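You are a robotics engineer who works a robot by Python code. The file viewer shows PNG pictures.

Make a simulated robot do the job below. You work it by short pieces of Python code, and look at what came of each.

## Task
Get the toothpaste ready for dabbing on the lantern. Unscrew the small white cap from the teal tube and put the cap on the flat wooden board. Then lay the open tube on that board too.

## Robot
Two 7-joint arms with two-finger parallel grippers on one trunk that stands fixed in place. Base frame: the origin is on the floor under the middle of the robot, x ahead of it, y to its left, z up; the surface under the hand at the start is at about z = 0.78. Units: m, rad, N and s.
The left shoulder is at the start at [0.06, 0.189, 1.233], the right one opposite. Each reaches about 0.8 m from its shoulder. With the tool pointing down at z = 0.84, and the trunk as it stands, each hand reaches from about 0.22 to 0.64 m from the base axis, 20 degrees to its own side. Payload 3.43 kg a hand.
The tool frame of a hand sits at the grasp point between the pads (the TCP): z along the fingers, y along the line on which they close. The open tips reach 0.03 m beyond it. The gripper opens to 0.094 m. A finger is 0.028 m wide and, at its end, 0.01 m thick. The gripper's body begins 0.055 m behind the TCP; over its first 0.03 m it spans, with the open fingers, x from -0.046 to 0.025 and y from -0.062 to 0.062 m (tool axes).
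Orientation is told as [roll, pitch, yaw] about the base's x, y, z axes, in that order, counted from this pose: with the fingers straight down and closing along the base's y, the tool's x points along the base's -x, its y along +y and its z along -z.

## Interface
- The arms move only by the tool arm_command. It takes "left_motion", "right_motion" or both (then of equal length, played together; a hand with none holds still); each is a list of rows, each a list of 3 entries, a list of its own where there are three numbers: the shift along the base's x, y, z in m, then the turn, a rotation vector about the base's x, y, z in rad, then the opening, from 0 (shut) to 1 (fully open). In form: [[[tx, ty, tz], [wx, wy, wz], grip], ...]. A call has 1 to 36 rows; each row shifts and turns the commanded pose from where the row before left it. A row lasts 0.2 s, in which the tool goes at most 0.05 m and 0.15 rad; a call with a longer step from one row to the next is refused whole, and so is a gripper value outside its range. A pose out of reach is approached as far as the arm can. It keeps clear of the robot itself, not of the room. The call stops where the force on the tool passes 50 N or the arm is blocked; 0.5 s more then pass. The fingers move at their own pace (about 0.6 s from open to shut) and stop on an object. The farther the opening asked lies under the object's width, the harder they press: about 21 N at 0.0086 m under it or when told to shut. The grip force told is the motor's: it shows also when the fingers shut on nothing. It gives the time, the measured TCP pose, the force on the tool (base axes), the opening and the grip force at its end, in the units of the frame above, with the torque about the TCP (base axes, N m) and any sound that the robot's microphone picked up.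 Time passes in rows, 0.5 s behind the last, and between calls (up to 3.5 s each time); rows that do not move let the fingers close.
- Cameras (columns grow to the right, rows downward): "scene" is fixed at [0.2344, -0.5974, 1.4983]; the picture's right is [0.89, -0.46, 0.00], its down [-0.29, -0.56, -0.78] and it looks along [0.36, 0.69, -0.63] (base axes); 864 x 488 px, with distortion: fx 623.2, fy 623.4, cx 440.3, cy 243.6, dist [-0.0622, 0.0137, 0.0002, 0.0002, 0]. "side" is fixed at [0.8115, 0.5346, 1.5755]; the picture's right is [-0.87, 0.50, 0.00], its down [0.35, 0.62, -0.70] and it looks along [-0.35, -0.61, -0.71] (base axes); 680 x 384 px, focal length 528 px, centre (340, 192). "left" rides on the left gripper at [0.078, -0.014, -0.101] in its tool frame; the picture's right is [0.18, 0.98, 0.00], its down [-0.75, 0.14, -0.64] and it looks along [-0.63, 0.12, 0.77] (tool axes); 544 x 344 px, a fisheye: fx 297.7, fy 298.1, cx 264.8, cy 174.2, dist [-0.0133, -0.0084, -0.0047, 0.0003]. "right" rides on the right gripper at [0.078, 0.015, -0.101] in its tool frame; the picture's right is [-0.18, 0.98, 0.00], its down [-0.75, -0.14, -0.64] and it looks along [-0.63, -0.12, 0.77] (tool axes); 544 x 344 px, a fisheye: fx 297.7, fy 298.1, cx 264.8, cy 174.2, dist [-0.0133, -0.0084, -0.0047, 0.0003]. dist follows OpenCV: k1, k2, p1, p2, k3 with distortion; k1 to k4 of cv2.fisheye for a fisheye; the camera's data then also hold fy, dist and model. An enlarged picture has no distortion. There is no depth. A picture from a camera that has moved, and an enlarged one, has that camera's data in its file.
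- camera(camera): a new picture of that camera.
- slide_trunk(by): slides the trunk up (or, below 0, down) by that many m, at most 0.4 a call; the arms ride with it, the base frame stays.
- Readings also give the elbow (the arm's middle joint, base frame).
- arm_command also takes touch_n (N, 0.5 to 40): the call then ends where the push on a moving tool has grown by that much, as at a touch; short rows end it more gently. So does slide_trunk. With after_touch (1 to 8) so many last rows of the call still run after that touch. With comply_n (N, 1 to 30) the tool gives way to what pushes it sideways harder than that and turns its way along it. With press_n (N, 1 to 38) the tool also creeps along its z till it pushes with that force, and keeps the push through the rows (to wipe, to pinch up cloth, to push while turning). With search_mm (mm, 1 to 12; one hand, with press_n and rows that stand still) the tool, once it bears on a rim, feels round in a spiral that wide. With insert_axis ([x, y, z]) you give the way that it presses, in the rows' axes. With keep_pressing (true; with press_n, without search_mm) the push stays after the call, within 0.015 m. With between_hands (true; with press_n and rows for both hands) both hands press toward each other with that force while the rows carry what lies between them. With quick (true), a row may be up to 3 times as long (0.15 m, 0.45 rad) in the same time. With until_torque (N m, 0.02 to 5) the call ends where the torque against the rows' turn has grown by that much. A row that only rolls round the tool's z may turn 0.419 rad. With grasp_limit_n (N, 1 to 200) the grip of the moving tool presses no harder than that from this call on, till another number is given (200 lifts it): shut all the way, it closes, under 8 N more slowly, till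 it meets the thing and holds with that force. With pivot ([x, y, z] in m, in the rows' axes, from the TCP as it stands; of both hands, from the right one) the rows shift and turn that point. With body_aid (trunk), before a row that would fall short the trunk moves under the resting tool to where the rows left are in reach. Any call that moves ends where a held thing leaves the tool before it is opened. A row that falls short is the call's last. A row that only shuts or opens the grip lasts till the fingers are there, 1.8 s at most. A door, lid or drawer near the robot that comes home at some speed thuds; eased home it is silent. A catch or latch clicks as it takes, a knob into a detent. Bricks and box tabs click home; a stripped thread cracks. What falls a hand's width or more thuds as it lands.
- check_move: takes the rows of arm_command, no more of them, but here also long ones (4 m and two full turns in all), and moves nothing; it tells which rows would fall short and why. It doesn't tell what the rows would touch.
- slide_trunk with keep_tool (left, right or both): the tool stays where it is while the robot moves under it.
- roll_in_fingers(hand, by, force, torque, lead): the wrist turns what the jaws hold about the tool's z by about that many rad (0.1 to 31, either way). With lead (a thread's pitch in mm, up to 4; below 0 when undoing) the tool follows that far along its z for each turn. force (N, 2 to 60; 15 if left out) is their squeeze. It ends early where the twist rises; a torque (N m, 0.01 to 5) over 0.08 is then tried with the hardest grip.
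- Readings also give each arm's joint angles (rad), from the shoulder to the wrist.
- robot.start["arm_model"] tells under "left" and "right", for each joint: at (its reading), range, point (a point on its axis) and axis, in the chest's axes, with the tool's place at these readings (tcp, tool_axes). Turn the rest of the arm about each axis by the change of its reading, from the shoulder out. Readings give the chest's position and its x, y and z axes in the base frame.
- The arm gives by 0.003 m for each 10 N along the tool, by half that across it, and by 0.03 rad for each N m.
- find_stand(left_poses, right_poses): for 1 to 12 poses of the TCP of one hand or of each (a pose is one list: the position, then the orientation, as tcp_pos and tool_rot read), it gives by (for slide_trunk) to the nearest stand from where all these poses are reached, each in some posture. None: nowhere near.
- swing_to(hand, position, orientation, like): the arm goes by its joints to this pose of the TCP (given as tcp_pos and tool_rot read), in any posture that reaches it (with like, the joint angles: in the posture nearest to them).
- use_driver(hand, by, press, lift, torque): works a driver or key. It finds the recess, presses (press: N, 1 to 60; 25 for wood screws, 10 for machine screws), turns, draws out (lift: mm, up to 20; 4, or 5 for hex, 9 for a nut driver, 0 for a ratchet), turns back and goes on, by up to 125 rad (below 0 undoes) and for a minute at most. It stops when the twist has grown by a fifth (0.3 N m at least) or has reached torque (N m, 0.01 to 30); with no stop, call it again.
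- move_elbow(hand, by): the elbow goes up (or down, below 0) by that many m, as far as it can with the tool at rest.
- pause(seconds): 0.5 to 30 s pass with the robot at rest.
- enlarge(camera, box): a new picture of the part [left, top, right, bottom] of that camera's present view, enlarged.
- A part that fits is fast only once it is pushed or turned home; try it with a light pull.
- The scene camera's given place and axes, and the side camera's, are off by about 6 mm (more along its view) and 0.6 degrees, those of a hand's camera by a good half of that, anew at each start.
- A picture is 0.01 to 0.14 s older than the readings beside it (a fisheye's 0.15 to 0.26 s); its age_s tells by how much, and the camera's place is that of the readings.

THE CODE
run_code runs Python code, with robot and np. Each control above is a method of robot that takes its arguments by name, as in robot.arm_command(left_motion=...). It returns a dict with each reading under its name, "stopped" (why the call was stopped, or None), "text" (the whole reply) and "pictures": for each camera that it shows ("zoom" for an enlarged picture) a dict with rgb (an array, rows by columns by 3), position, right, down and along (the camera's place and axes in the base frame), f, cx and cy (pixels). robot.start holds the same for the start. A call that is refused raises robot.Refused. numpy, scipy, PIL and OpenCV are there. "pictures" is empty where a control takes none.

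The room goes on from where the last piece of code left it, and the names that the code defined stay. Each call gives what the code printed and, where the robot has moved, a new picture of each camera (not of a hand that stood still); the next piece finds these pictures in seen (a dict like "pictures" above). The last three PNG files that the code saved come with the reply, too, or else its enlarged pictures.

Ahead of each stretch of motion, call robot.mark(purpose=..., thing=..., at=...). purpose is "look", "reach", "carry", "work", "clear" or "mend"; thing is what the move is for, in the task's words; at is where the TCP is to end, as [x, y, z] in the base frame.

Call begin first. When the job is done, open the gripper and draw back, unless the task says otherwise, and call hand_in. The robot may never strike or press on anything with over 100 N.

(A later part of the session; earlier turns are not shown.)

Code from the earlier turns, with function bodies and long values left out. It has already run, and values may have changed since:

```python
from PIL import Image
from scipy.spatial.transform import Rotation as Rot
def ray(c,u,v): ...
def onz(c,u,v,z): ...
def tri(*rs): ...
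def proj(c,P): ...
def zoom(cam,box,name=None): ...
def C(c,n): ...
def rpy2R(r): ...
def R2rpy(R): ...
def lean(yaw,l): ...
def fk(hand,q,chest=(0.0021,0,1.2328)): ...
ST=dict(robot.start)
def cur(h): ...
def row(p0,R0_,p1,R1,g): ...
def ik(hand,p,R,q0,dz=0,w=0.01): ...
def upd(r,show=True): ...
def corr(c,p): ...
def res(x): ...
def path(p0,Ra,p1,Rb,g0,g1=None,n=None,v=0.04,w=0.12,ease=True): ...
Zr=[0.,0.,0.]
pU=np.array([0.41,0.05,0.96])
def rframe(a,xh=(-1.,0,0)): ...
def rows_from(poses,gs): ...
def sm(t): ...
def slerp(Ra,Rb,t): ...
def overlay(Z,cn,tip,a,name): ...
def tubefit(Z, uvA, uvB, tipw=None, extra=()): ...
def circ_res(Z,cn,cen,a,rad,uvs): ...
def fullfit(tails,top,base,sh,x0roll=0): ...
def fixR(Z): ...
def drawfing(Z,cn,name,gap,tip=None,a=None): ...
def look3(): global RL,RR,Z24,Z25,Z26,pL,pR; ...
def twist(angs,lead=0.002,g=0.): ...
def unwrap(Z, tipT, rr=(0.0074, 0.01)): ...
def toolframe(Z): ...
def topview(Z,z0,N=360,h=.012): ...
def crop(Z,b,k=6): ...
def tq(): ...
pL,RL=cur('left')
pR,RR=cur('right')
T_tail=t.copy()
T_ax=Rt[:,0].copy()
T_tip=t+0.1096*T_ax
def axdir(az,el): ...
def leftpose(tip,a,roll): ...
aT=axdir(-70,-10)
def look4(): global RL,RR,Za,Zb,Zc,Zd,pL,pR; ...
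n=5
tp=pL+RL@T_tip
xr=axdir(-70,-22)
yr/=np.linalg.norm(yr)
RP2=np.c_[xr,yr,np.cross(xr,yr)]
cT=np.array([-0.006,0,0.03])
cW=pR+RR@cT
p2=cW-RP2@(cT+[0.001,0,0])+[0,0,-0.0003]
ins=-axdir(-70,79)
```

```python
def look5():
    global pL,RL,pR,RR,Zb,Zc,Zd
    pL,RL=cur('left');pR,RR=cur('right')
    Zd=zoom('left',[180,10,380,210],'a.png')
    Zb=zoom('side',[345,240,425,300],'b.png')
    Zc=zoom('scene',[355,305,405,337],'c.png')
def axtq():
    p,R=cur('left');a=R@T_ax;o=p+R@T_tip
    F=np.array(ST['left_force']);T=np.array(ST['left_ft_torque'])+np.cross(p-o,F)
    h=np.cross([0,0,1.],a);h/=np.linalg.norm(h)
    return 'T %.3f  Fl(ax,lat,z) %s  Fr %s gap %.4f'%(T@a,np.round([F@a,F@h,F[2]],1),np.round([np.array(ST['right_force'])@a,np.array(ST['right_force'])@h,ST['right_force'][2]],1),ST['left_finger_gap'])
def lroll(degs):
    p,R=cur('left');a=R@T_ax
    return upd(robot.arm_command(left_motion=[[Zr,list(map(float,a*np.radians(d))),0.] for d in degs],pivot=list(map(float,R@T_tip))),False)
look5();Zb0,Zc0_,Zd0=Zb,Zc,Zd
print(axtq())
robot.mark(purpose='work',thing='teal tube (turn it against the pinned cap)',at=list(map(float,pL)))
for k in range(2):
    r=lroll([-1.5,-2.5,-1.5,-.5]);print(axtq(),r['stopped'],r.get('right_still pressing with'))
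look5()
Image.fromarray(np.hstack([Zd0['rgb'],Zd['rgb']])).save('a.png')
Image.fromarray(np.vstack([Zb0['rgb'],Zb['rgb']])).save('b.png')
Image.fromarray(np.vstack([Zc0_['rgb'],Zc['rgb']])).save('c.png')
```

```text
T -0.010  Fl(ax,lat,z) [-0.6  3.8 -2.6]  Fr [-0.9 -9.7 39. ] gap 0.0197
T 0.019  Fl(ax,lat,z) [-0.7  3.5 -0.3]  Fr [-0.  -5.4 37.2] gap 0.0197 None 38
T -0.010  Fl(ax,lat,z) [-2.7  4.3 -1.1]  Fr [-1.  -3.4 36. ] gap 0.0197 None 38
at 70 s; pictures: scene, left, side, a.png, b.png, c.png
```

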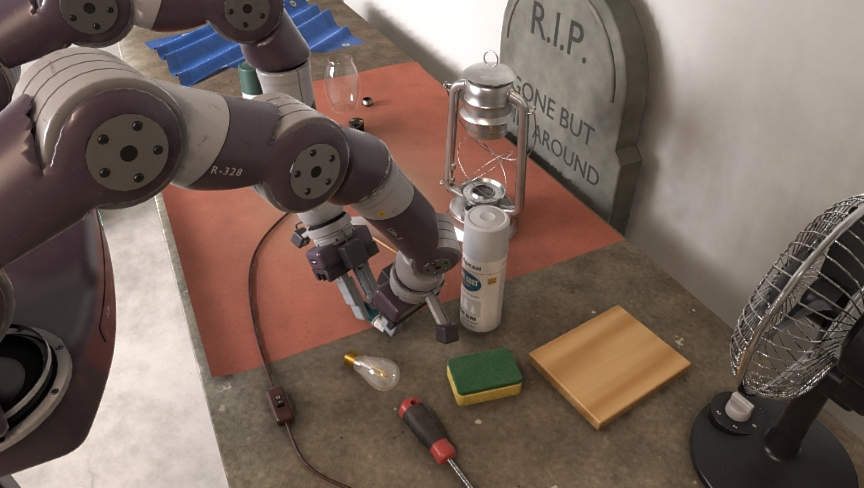

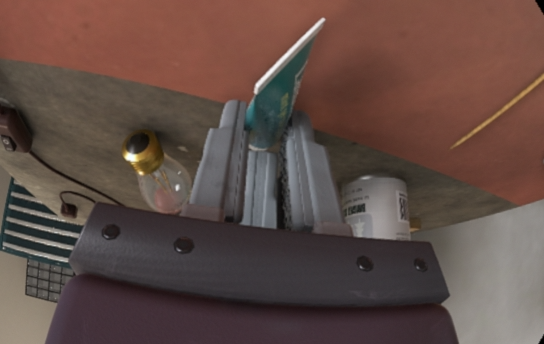

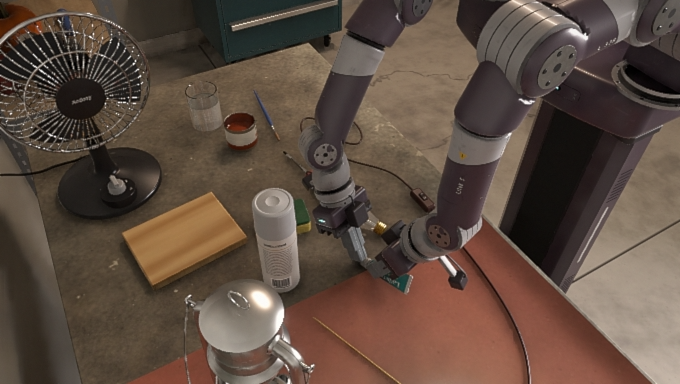

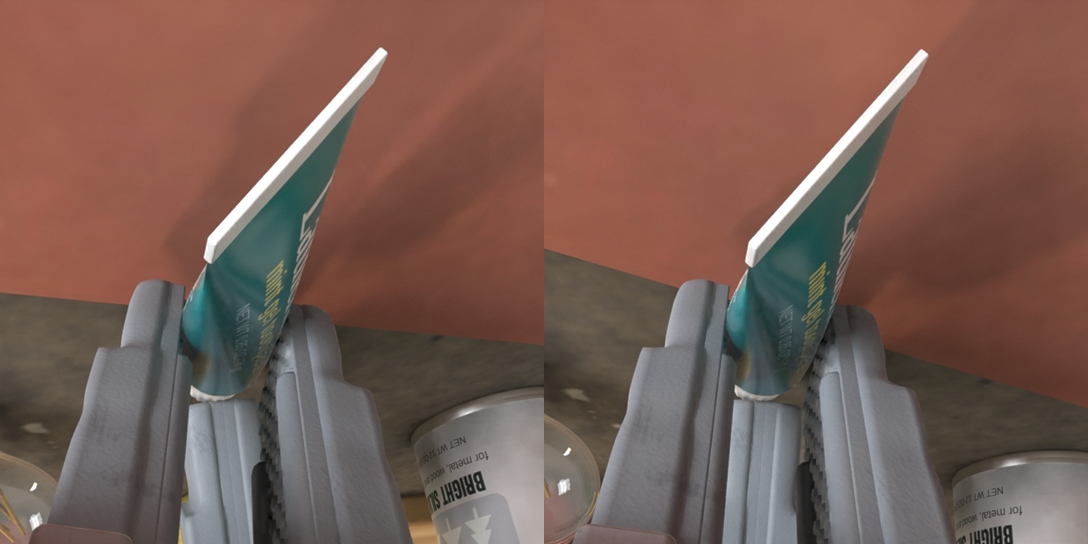

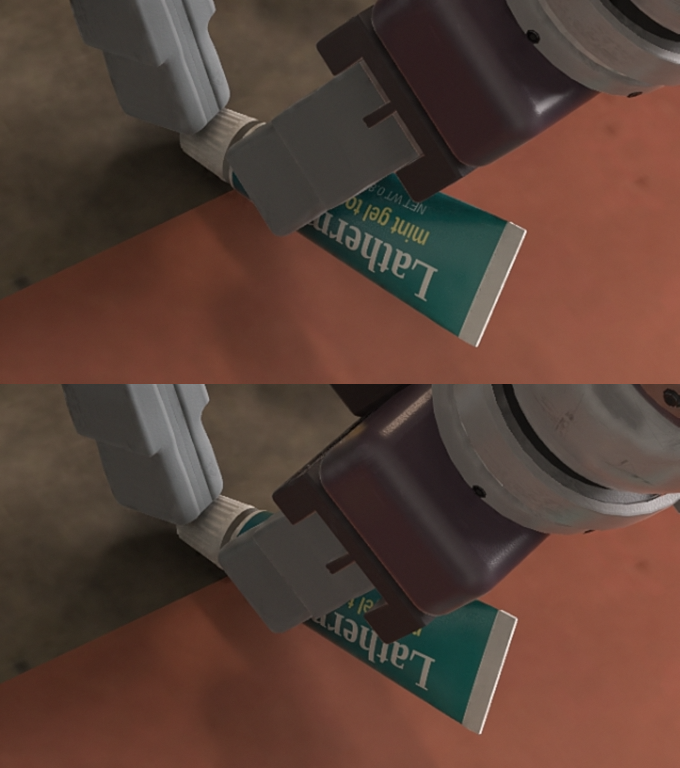

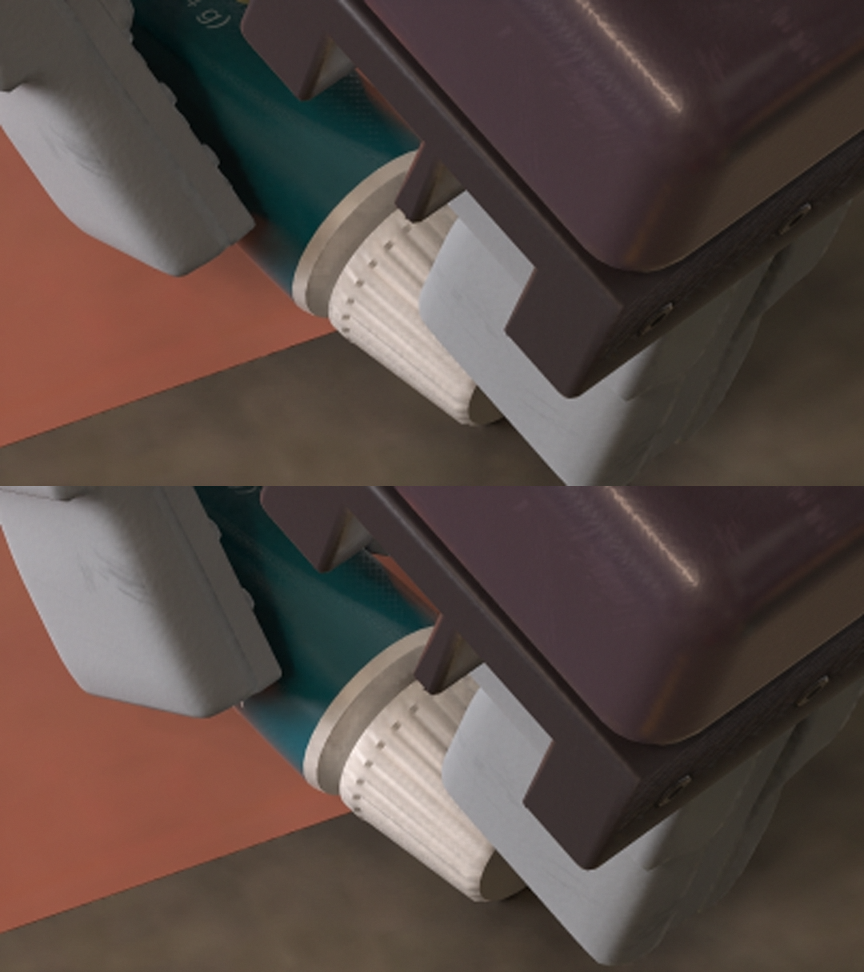

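```python
hW=np.cross([0,0,1.],aT);hW/=np.linalg.norm(hW)
def contact():
    p,R=cur('right');F=R.T@np.array(ST['right_force']);T=R.T@np.array(ST['right_ft_torque'])
    return np.round([-(T[1]-.03*F[0])/F[2]*1000,(T[0]+.03*F[1])/F[2]*1000],1), round(float(p@hW)*1000,1), round(p[2],4)
def rpush(d):
    return upd(robot.arm_command(right_motion=[[list(map(float,-hW*d/3)),Zr,0.]]*3,press_n=38,insert_axis=list(map(float,ins)),keep_pressing=True),False)
Zb0,Zc0_,Zd0=Zb,Zc,Zd
print(axtq(),contact())
robot.mark(purpose='work',thing='small white cap (roll it loose)',at=list(map(float,pR-hW*0.008)))
for k in range(2):
    r=rpush(.004);print(axtq(),contact(),r['stopped'])
look5()
def cmp():
    Image.fromarray(np.hstack([Zd0['rgb'],Zd['rgb']])).save('a.png')
    Image.fromarray(np.vstack([Zb0['rgb'],Zb['rgb']])).save('b.png')
    Image.fromarray(np.vstack([Zc0_['rgb'],Zc['rgb']])).save('c.png')
cmp()
```

```text
T -0.010  Fl(ax,lat,z) [-2.7  4.3 -1.1]  Fr [-1.  -3.4 36. ] gap 0.0197 (array([-4.6,  2.6]), 462.6, np.float64(0.8198))
T 0.056  Fl(ax,lat,z) [-2.   3.2  1. ]  Fr [ 1.8  3.8 36.2] gap 0.0197 (array([-5.5,  1.9]), 462.2, np.float64(0.8198)) None
T 0.154  Fl(ax,lat,z) [-2.1  1.6  1. ]  Fr [-0.5 11.2 35.8] gap 0.0197 (array([-4.2,  0.5]), 460.4, np.float64(0.8201)) None
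at 72 s; pictures: scene, side, a.png, b.png, c.png
```

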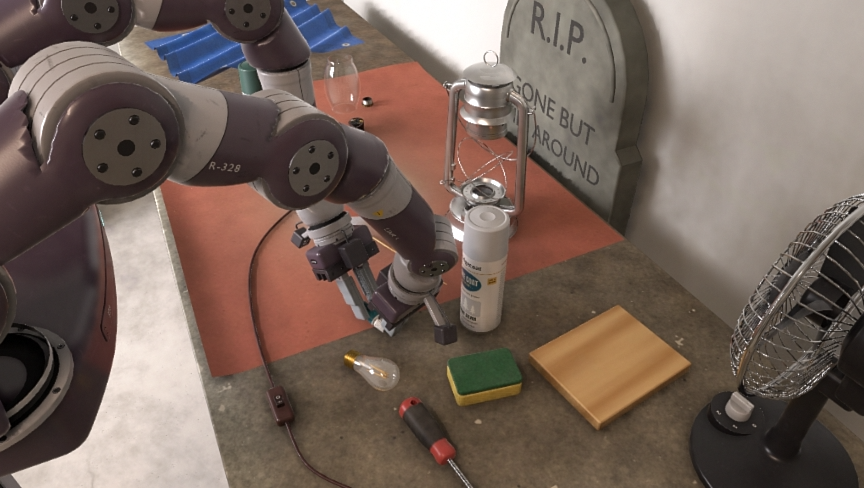

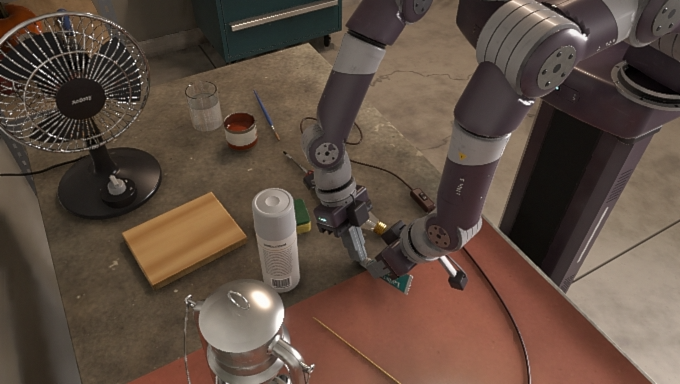

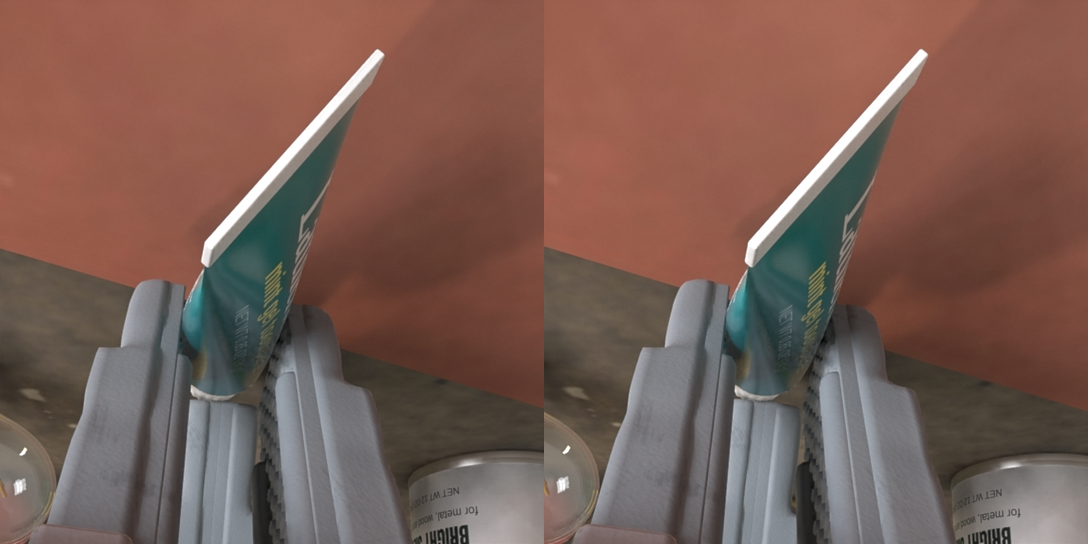

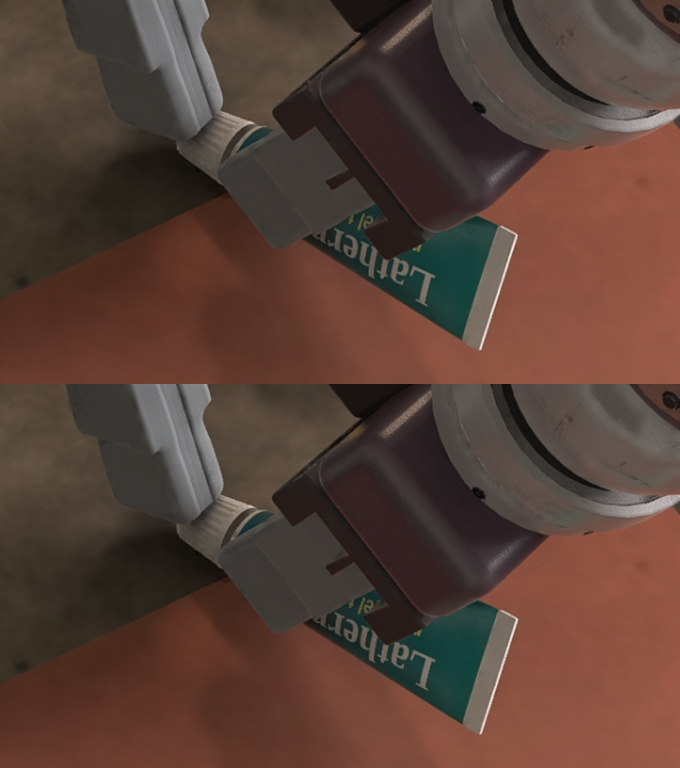

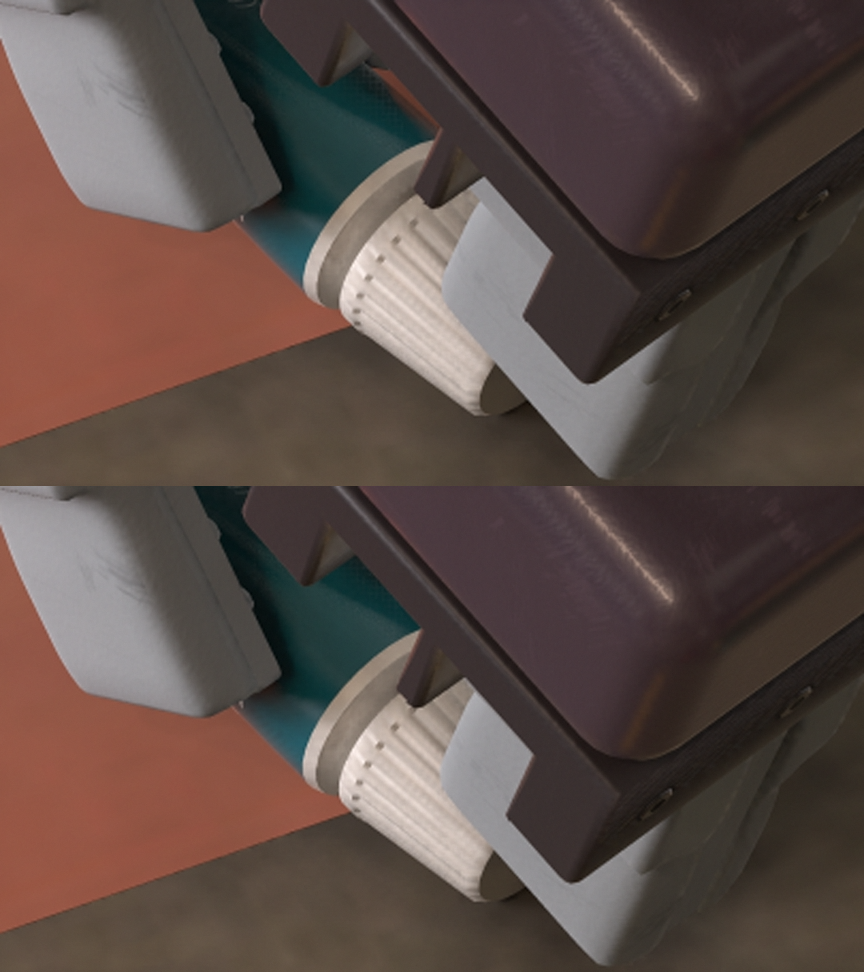

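```python
Zb0,Zc0_,Zd0=Zb,Zc,Zd
robot.mark(purpose='work',thing='small white cap (roll it loose)',at=list(map(float,pR-hW*0.004)))
last=np.array(ST['right_force'])@hW
for k in range(4):
    r=rpush(.003);print(axtq(),contact(),r['stopped'],[l for l in r['text'].split('\n') if 'sound' in l or 'heard' in l])
    f=np.array(ST['right_force'])@hW
    if f<last+2.5 or r['stopped']:break
    last=f
look5();cmp()
```

```text
T 0.216  Fl(ax,lat,z) [-1.6  1.2  1. ]  Fr [-0.8 15.1 35.8] gap 0.0197 (array([-5.5,  0.6]), 460.0, np.float64(0.8201)) None []
T 0.294  Fl(ax,lat,z) [-0.9 -1.1  1.1]  Fr [-0.4 21.3 36.3] gap 0.0197 (array([-5.7,  3.7]), 461.9, np.float64(0.8194)) None []
T 0.143  Fl(ax,lat,z) [-1.1 -2.6  0.1]  Fr [-0.3 14.9 36.1] gap 0.0197 (array([-6.2, -0.8]), 454.4, np.float64(0.8208)) None []
at 74 s; pictures: scene, right, side, a.png, b.png, c.png
```

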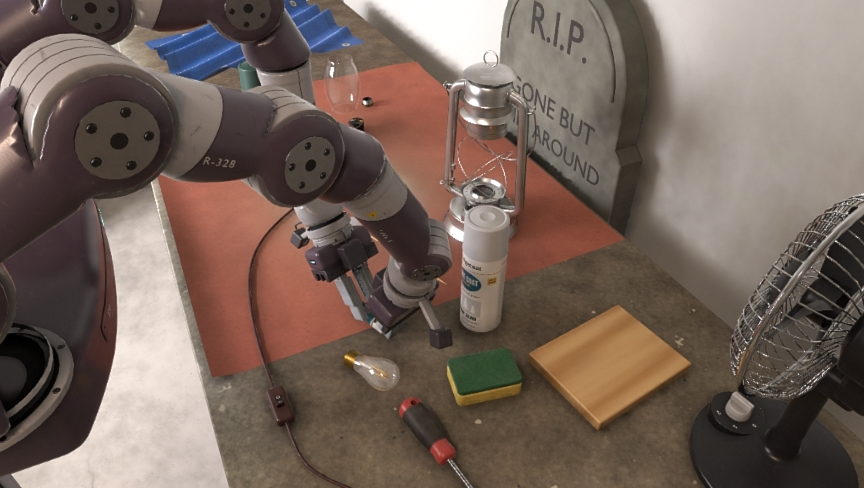

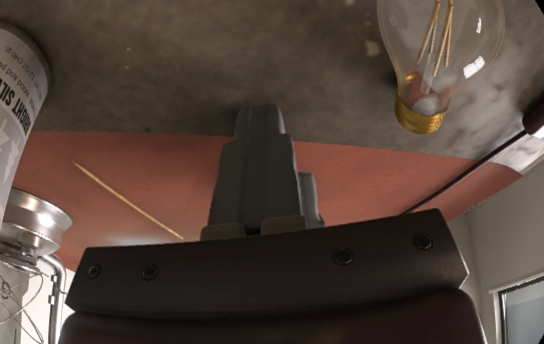

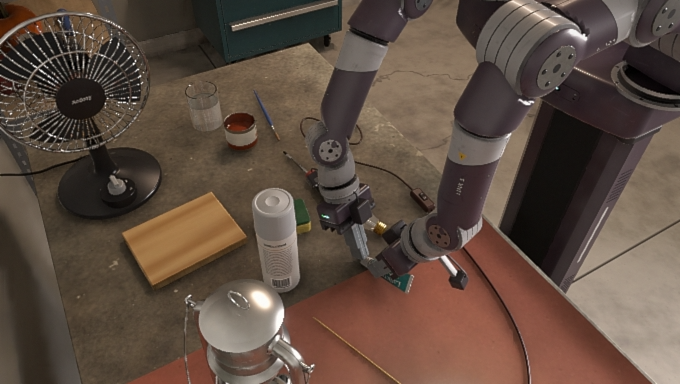

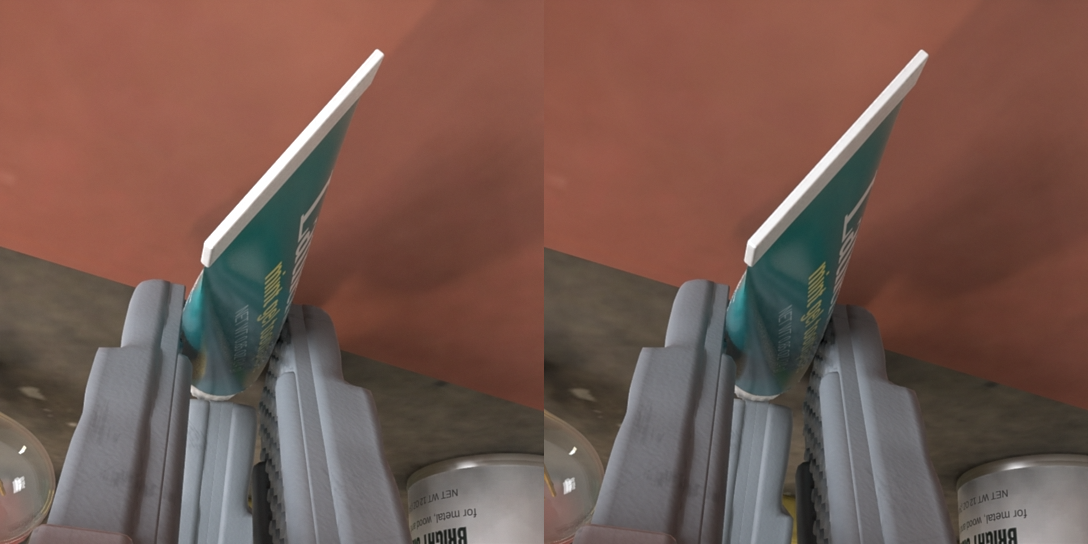

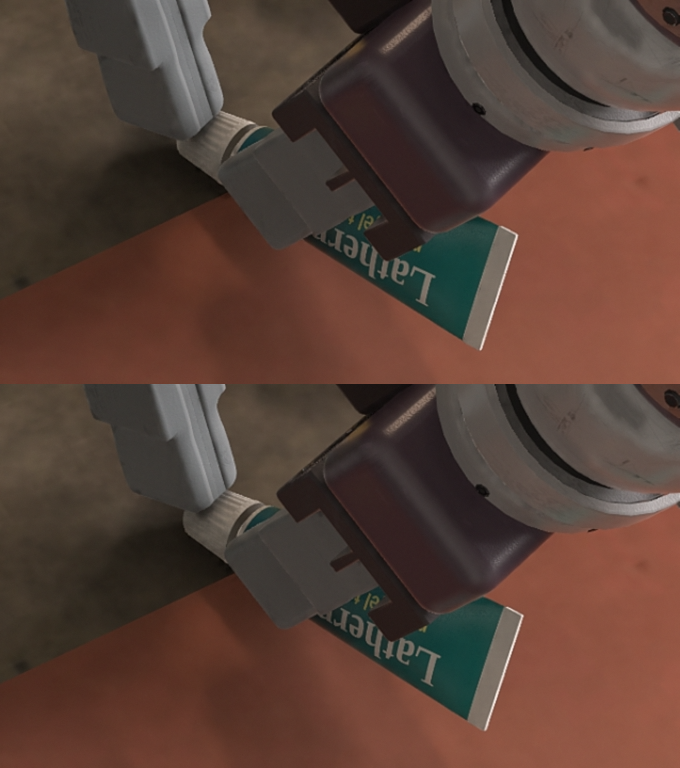

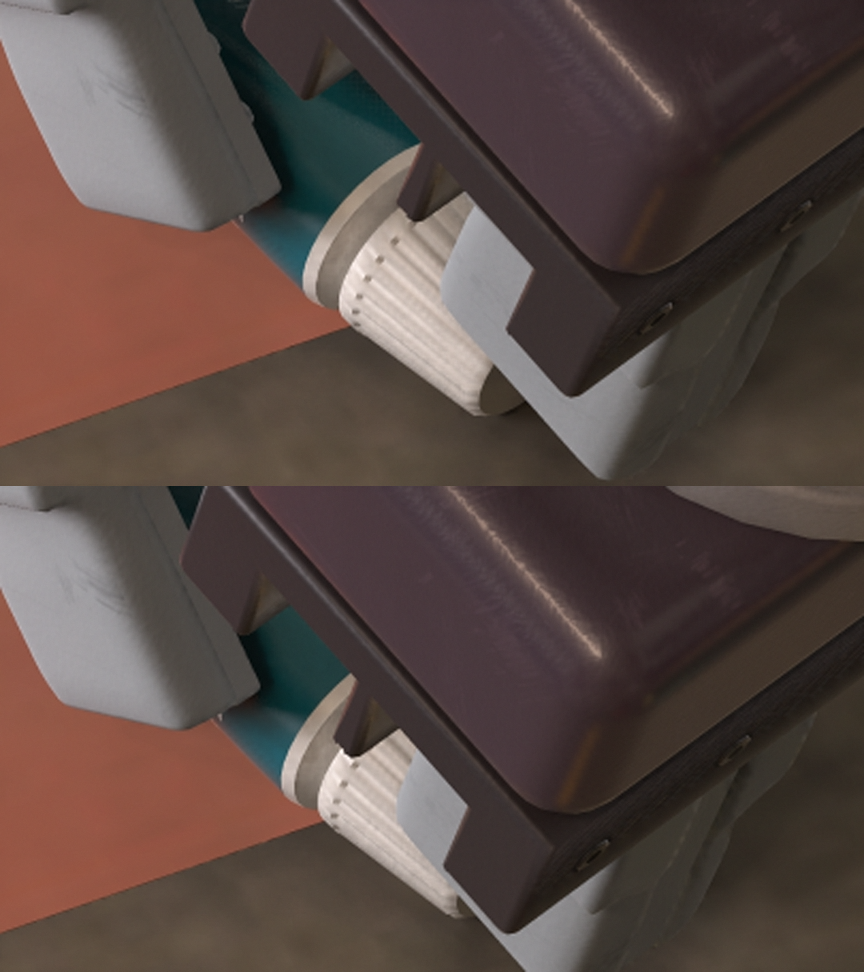

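```python
Zb0,Zc0_,Zd0=Zb,Zc,Zd
robot.mark(purpose='work',thing='teal tube (turn it against the pinned cap)',at=list(map(float,pL)))
r=lroll([-1.5,-2.5,-3,-2.5,-1.5]);print(axtq(),contact(),r['stopped'],r.get('right_still pressing with'))
look5();cmp()
```

```text
T 0.009  Fl(ax,lat,z) [ 0.8 -4.7 -0.2]  Fr [-1.  11.3 38.7] gap 0.0197 (array([-4.3, -2.6]), 452.9, np.float64(0.8197)) None 38
at 76 s; pictures: scene, left, side, a.png, b.png, c.png
```

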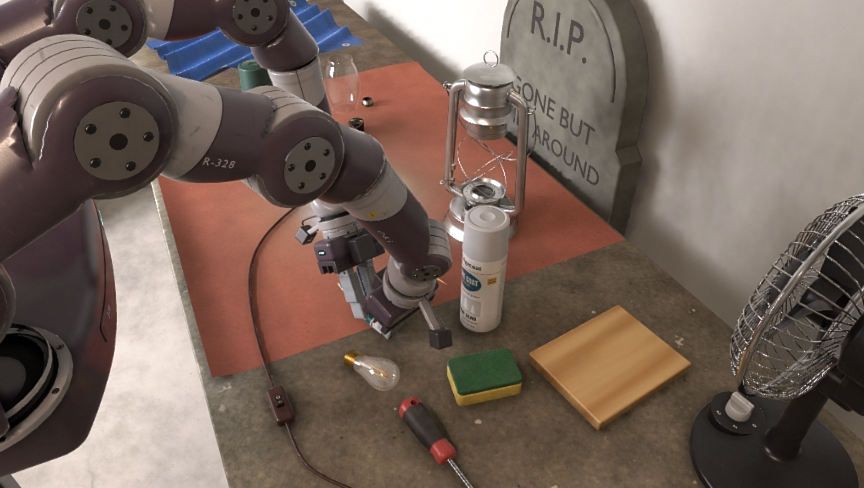

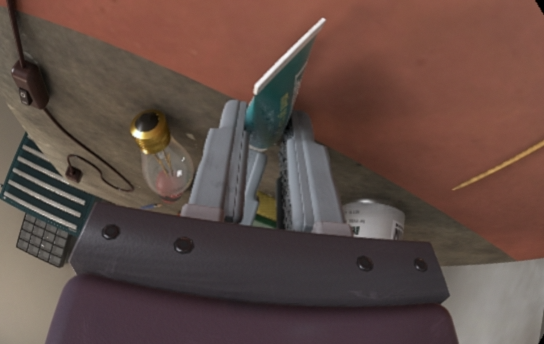

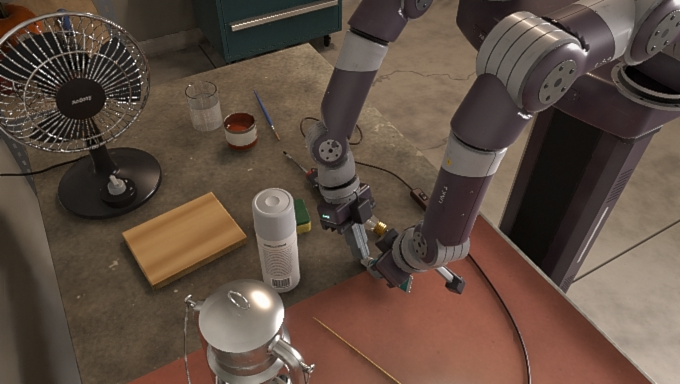

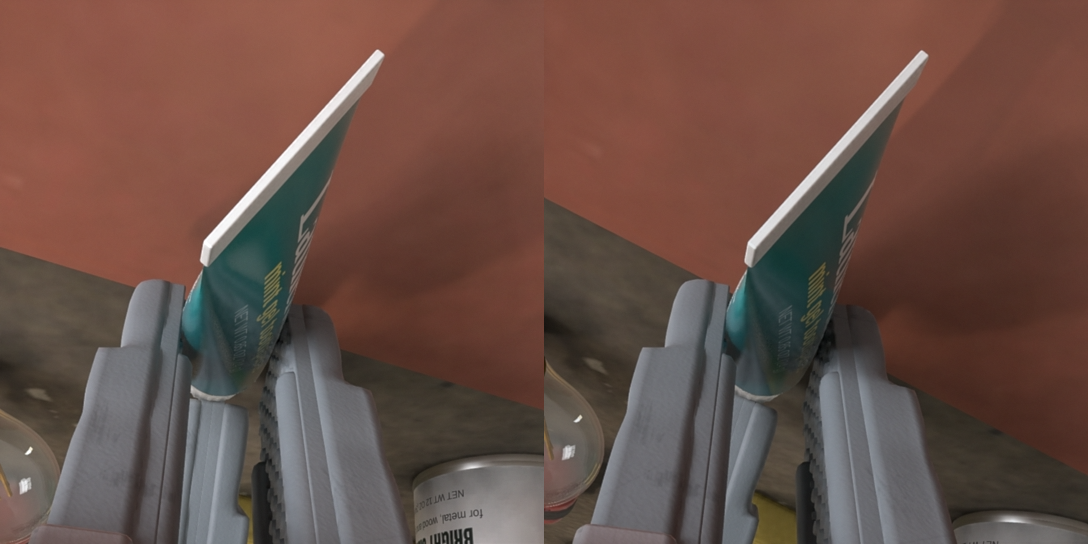

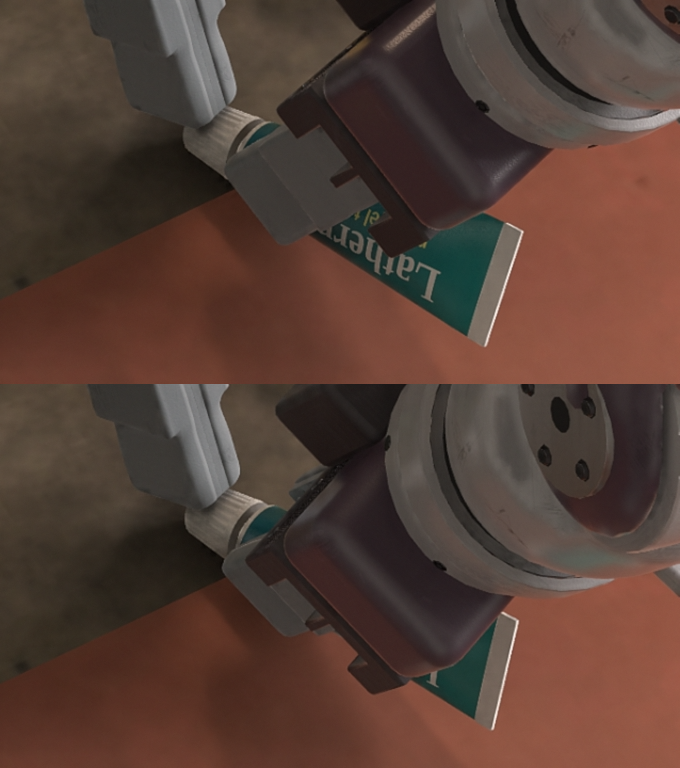

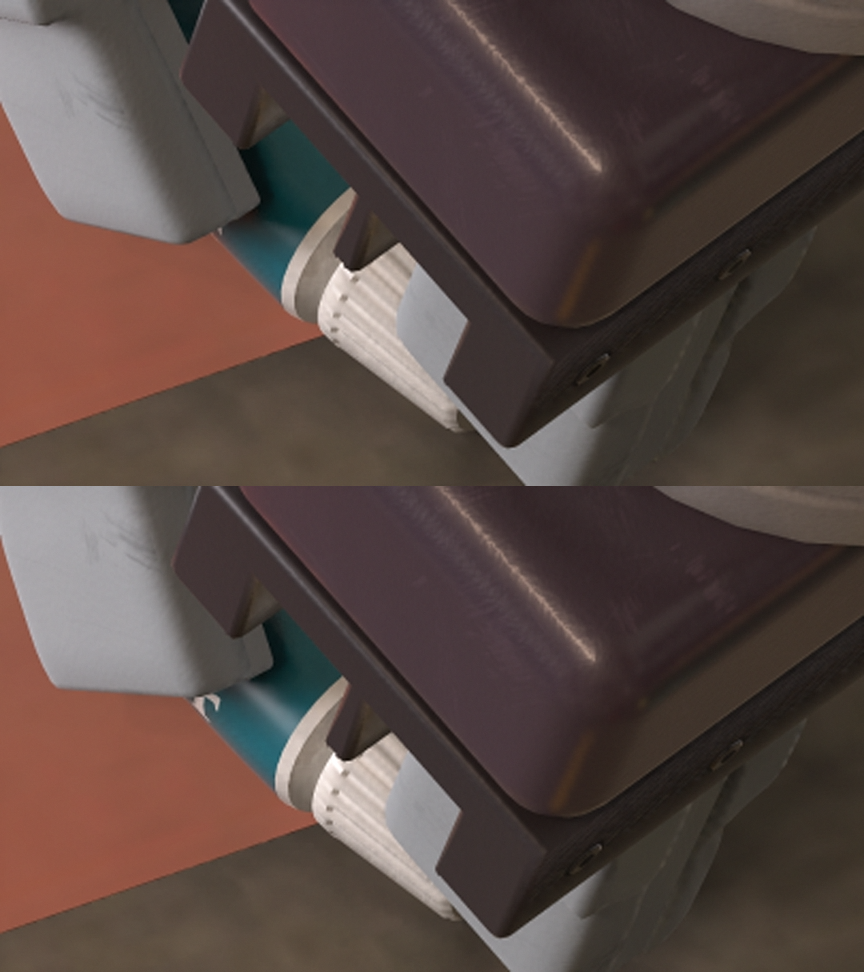

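```python
pL,RL=cur('left');pR,RR=cur('right')
RU=lean(-80,103);aU=RU@T_ax;tipU=pU+RU@T_tip
tip0=pL+RL@T_tip
Ra=rframe(aU,RR[:,0]);prU=tipU+aU*0.055
ROLL=3.3;n=31;LP=[];RP=[];gs=[]
def ramp(t,e=.12):
    t=np.clip(t,0,1);v=1/(1-e)
    return v*t*t/(2*e) if t<e else (1-v*(1-t)**2/(2*e) if t>1-e else v*(t-e/2))
for i in range(n+1):
    t_=i/n
    u_=sm((t_-.16)/.8);tp=tip0+(tipU-tip0)*u_;R=slerp(RL,RU,sm((t_-.24)/.72))
    LP.append((tp-R@T_tip,R))
    b=pR+hW*0.005*min(1,i/2)-ins*0.06*sm(t_/.22)
    v_=ramp((t_-.13)/.87)
    RP.append((b+(prU-b)*u_+np.array([0,-.02,.02])*np.sin(np.pi*u_),slerp(RR,Ra,u_)@Rot.from_rotvec([0,0,ROLL*v_]).as_matrix()));gs.append(0.36*sm((t_-.4)/.4))
lm=rows_from(LP,[0]*(n+1));rm=rows_from(RP,gs)
print(max(np.linalg.norm(x[1]) for x in rm),max(np.linalg.norm(x[1]) for x in lm))
print([round(float((p+R@T_tail)[2]),3) for p,R in LP])
print([round(float((p+R@[.085,-.014,-.11])[2]),3) for p,R in LP])
camR=[p+R@[.088,.015,-.113] for p,R in RP]
print('cam-can',[round(float(np.hypot(np.linalg.norm(c[:2]-[.618,0])-.034,max(0,c[2]-.984))),3) for c in camR])
def segd(c,p,R): 
    return min(np.linalg.norm(c-(p+R@[x,0,z])) for z in np.linspace(-.21,-.05,9) for x in(0,-.02))
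print('cam-left hand',[round(float(segd(c,*l)),3) for c,l in zip(camR,LP)])
print(robot.check_move(left_motion=lm,right_motion=rm)['text'])
```

```text
0.1391167553533105 0.08493274512351143
[0.807, 0.807, 0.807, 0.807, 0.807, 0.807, 0.808, 0.811, 0.815, 0.82, 0.824, 0.829, 0.833, 0.837, 0.841, 0.846, 0.849, 0.853, 0.858, 0.862, 0.866, 0.871, 0.875, 0.88, 0.884, 0.889, 0.893, 0.896, 0.899, 0.9, 0.9, 0.9]
[0.875, 0.875, 0.875, 0.875, 0.875, 0.875, 0.876, 0.879, 0.884, 0.887, 0.889, 0.891, 0.891, 0.89, 0.889, 0.886, 0.883, 0.879, 0.875, 0.871, 0.867, 0.863, 0.86, 0.857, 0.855, 0.854, 0.853, 0.853, 0.853, 0.852, 0.852, 0.852]
cam-can [0.123, 0.121, 0.119, 0.12, 0.121, 0.123, 0.129, 0.138, 0.149, 0.16, 0.171, 0.182, 0.192, 0.203, 0.213, 0.223, 0.233, 0.241, 0.249, 0.256, 0.261, 0.265, 0.268, 0.27, 0.27, 0.269, 0.267, 0.263, 0.258, 0.253, 0.25, 0.248]
cam-left hand [0.205, 0.205, 0.207, 0.212, 0.217, 0.222, 0.226, 0.227, 0.228, 0.229, 0.232, 0.235, 0.239, 0.243, 0.246, 0.249, 0.252, 0.253, 0.254, 0.253, 0.252, 0.251, 0.249, 0.247, 0.245, 0.244, 0.243, 0.242, 0.242, 0.242, 0.242, 0.242]
every row is in reach
at 76 s; pictures: scene, side
```

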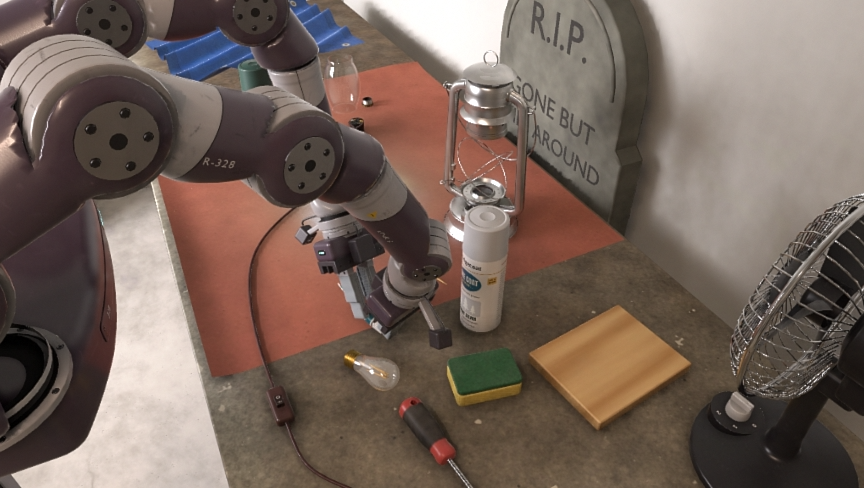

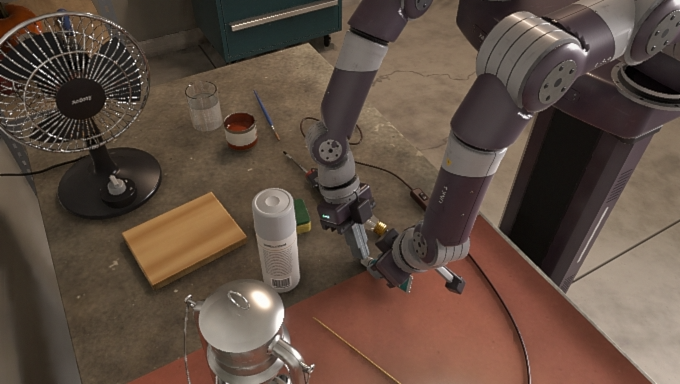

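```python
robot.mark(purpose='clear',thing='small white cap',at=list(map(float,pR-ins*0.04)))
rm=[[list(map(float,hW*a-ins*b)),Zr,0.] for a,b in((.002,.004),(.002,.006),(.001,.009),(0,.016),(0,.018))]
r=upd(robot.arm_command(right_motion=rm),False);print(r['stopped'],ST['right_tcp_pos'],ST['right_force'],ST['left_force'],ST['left_finger_gap'])
assert not r['stopped'] and ST['right_tcp_pos'][2]>0.84
pL,RL=cur('left');pR,RR=cur('right');tip0=pL+RL@T_tip
n=28;LP=[];RP=[];gs=[]
for i in range(n+1):
    t_=i/n
    u_=sm(t_/.92);tp=tip0+(tipU-tip0)*u_;R=slerp(RL,RU,sm((t_-.1)/.85))
    LP.append((tp-R@T_tip,R))
    v_=ramp(t_,.1)
    RP.append((pR+(prU-pR)*u_+np.array([0,-.025,.025])*np.sin(np.pi*t_),slerp(RR,Ra,u_)@Rot.from_rotvec([0,0,ROLL*v_]).as_matrix()));gs.append(0.36*sm((t_-.4)/.4))
lm=rows_from(LP,[0]*(n+1));rm=rows_from(RP,gs)
c=robot.check_move(left_motion=lm,right_motion=rm)['text'];print(c);assert 'every row' in c
robot.mark(purpose='carry',thing='teal tube, cap up toward the right hand',at=list(map(float,pU)))
r=upd(robot.arm_command(left_motion=lm,right_motion=rm))
pL,RL=cur('left');pR,RR=cur('right');tipP=pL+RL@T_tip;aW=RL@T_ax
print(RR.T@(tipP-pR),RR.T@aW)
Z24=zoom('left',[180,10,380,210],'a.png')
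Z25=fixR(zoom('right',[205,40,325,160]));overlay(Z25,'right',tipP,aW,'b.png')
Z26=zoom('side',[335,115,445,185]);drawfing(Z26,'side','c.png',ST['right_finger_gap'])
Zt=dict(Z26);Zt['rgb']=np.array(Image.open('c.png'));overlay(Zt,'side',tipP,aW,'c.png')
```

```text
None [0.4713, 0.0134, 0.8529] [-0.1, -0.1, -0.7] [-0.5, 1.1, 2.4] 0.0197
every row is in reach
time: 83.2
left_tcp_pos: [0.4117, 0.0477, 0.9615]
left_tool_rot: [3.13, -1.347, 1.756]
left_force: [-0.6, 0.4, 0.2]
left_ft_torque: [0.0, 0.04, -0.03]
left_finger_gap: 0.0197
left_grip_force: 20.0
left_joint angles: [0.173, 1.442, 0.321, 1.457, -1.59, -1.794, -0.086]
left_elbow: [0.3629, 0.2418, 1.1873]
right_tcp_pos: [0.4267, -0.023, 1.0454]
right_tool_rot: [-0.037, 0.485, -1.391]
right_force: [0.2, 0.1, 0.3]
right_ft_torque: [0.04, 0.0, 0.0]
right_finger_gap: 0.0338
right_grip_force: 0.0
right_joint angles: [-0.185, 0.471, 0.48, 1.628, 0.752, 0.752, 0.96]
right_elbow: [0.2777, -0.1505, 1.4371]
left joints allow a turn about the tool's z of: [2.967, -2.967]
right joints allow a turn about the tool's z of: [2.094, -4.189]
trunk travel left (down, up): [-0.805, 0.185]
chest position: [0.0026, 0.0001, 1.2319]
chest axes: [[1.0, 0.0, -0.0022], [0.0, 1.0, -0.0003], [0.0022, 0.0003, 1.0]]
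[-0.0014  0.0006  0.052 ] [-0.003  -0.0087 -1.    ]
at 83 s; pictures: scene, right, left, side, a.png, b.png, c.png
```

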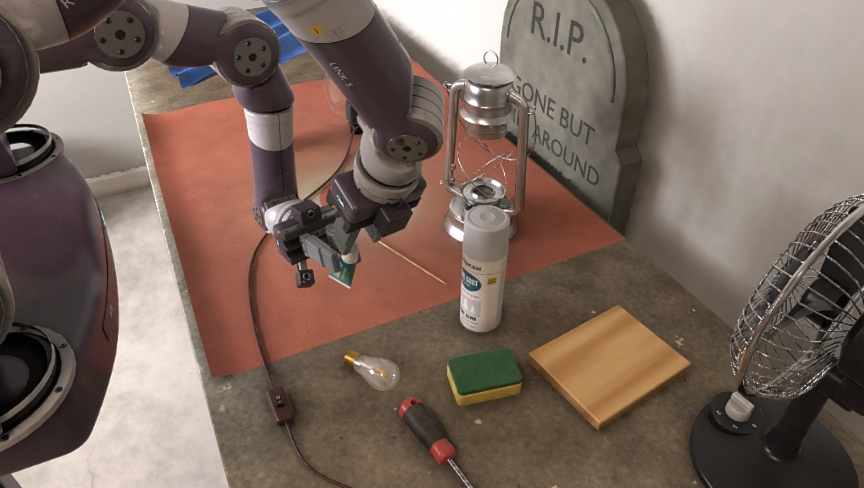

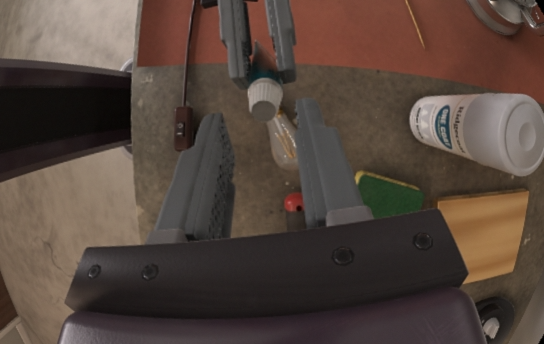

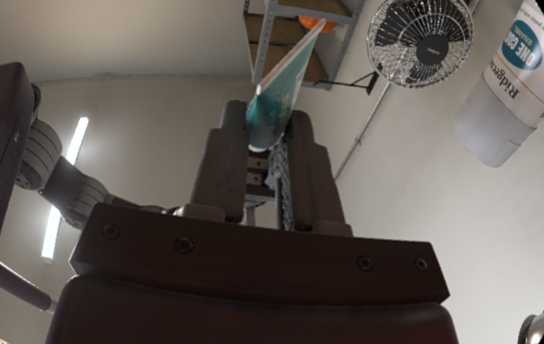

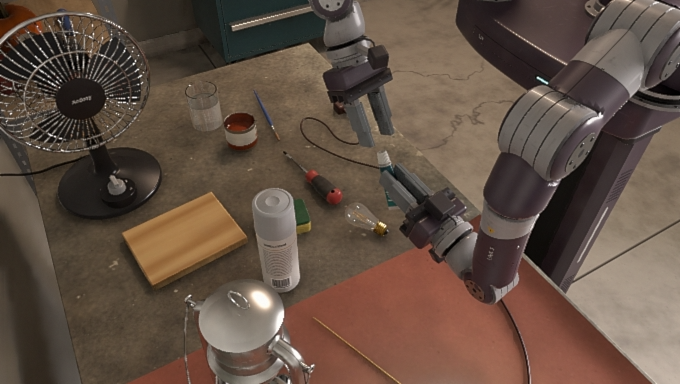

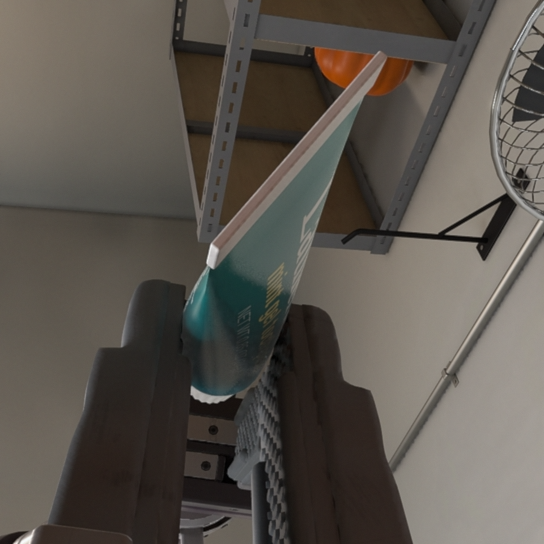

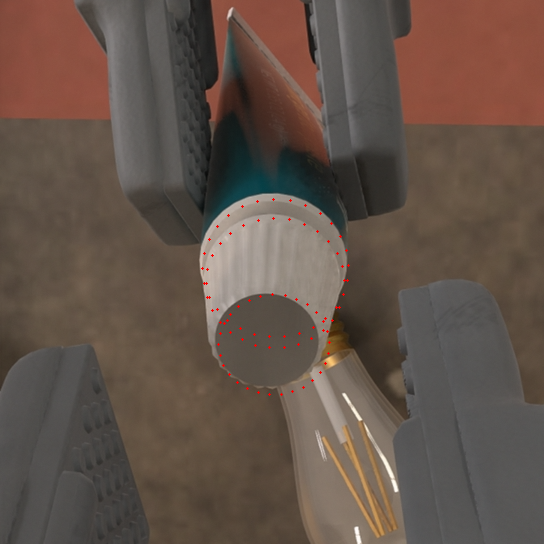

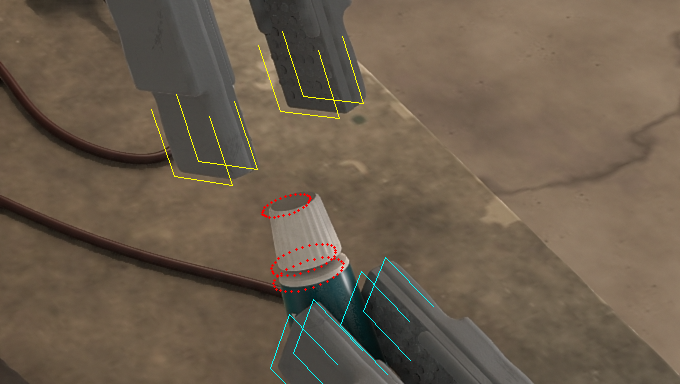

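```python
tipW=pR+RR@[-0.001,-0.0003,0.0525]
t,Rt=tubefit(Z24,(213,247),(382,55),tipW);aW=RL@Rt[:,0];print(RR.T@aW)
T_tail=t.copy();T_ax=Rt[:,0].copy();T_tip=t+0.1096*T_ax
Rc=rframe(aW,RR[:,0])@Rot.from_rotvec([0,0,1.15]).as_matrix();pc=tipW+aW*0.0145
rm=path(pR,RR,pc,Rc,0.36,0.31,n=9)
robot.mark(purpose='reach',thing='small white cap',at=list(map(float,pc)))
r=upd(robot.arm_command(left_motion=[[Zr,Zr,0.]]*len(rm),right_motion=rm,grasp_limit_n=10))
def look3(zt=.0145):
    global pL,RL,pR,RR,Z24,Z25,Z26
    pL,RL=cur('left');pR,RR=cur('right')
    Z24=zoom('left',[180,10,380,210],'a.png')
    Z25=fixR(zoom('right',[210,70,320,180]))
    overlay(Z25,'right',pR+RR@[0,0,zt],-RR[:,2],'b.png')
    Z26=zoom('side',[335,125,445,195],'c.png')
    print('tq',np.round(tq(),3),'F ax',np.array(ST['left_force'])@aW,np.array(ST['right_force'])@aW,'tip0 in R',RR.T@(pL+RL@T_tip-pR))
look3()
```

```text
cost 0.76 tail [ 0.0573 -0.0009 -0.0149] axis [-0.7619  0.0095  0.6476] rot(roll,pitch,yaw) deg [-58.9171  -1.8859  -3.0709] grip pt [ 0.0116 -0.0004  0.0239]
[ 0.0043 -0.0325 -0.9995]
time: 85.5
left_tcp_pos: [0.4116, 0.0474, 0.9617]
left_tool_rot: [3.136, -1.346, 1.75]
left_force: [-0.1, -0.7, 0.3]
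left_ft_torque: [0.0, 0.0, 0.03]
left_finger_gap: 0.0201
left_grip_force: 11.0
left_joint angles: [0.173, 1.44, 0.321, 1.459, -1.59, -1.794, -0.084]
left_elbow: [0.3594, 0.2418, 1.1896]
right_tcp_pos: [0.4203, -0.0075, 1.0132]
right_tool_rot: [-0.439, 0.183, -2.585]
right_force: [0.5, -0.4, 0.2]
right_ft_torque: [-0.01, 0.02, -0.02]
right_finger_gap: 0.0307
right_grip_force: 0.0
right_joint angles: [-0.234, 0.578, 0.407, 1.712, 0.899, 0.621, 1.99]
right_elbow: [0.2936, -0.134, 1.4271]
left joints allow a turn about the tool's z of: [2.967, -2.967]
right joints allow a turn about the tool's z of: [1.047, -5.236]
trunk travel left (down, up): [-0.805, 0.185]
chest position: [0.0024, 0.0001, 1.2319]
chest axes: [[1.0, 0.0, -0.002], [0.0, 1.0, -0.0004], [0.002, 0.0004, 1.0]]
tq [0.027 0.028] F ax 0.5751926350078276 0.40253558475295625 tip0 in R [0.0009 0.0005 0.0151]
at 85 s; pictures: scene, right, side, a.png, b.png, c.png
```

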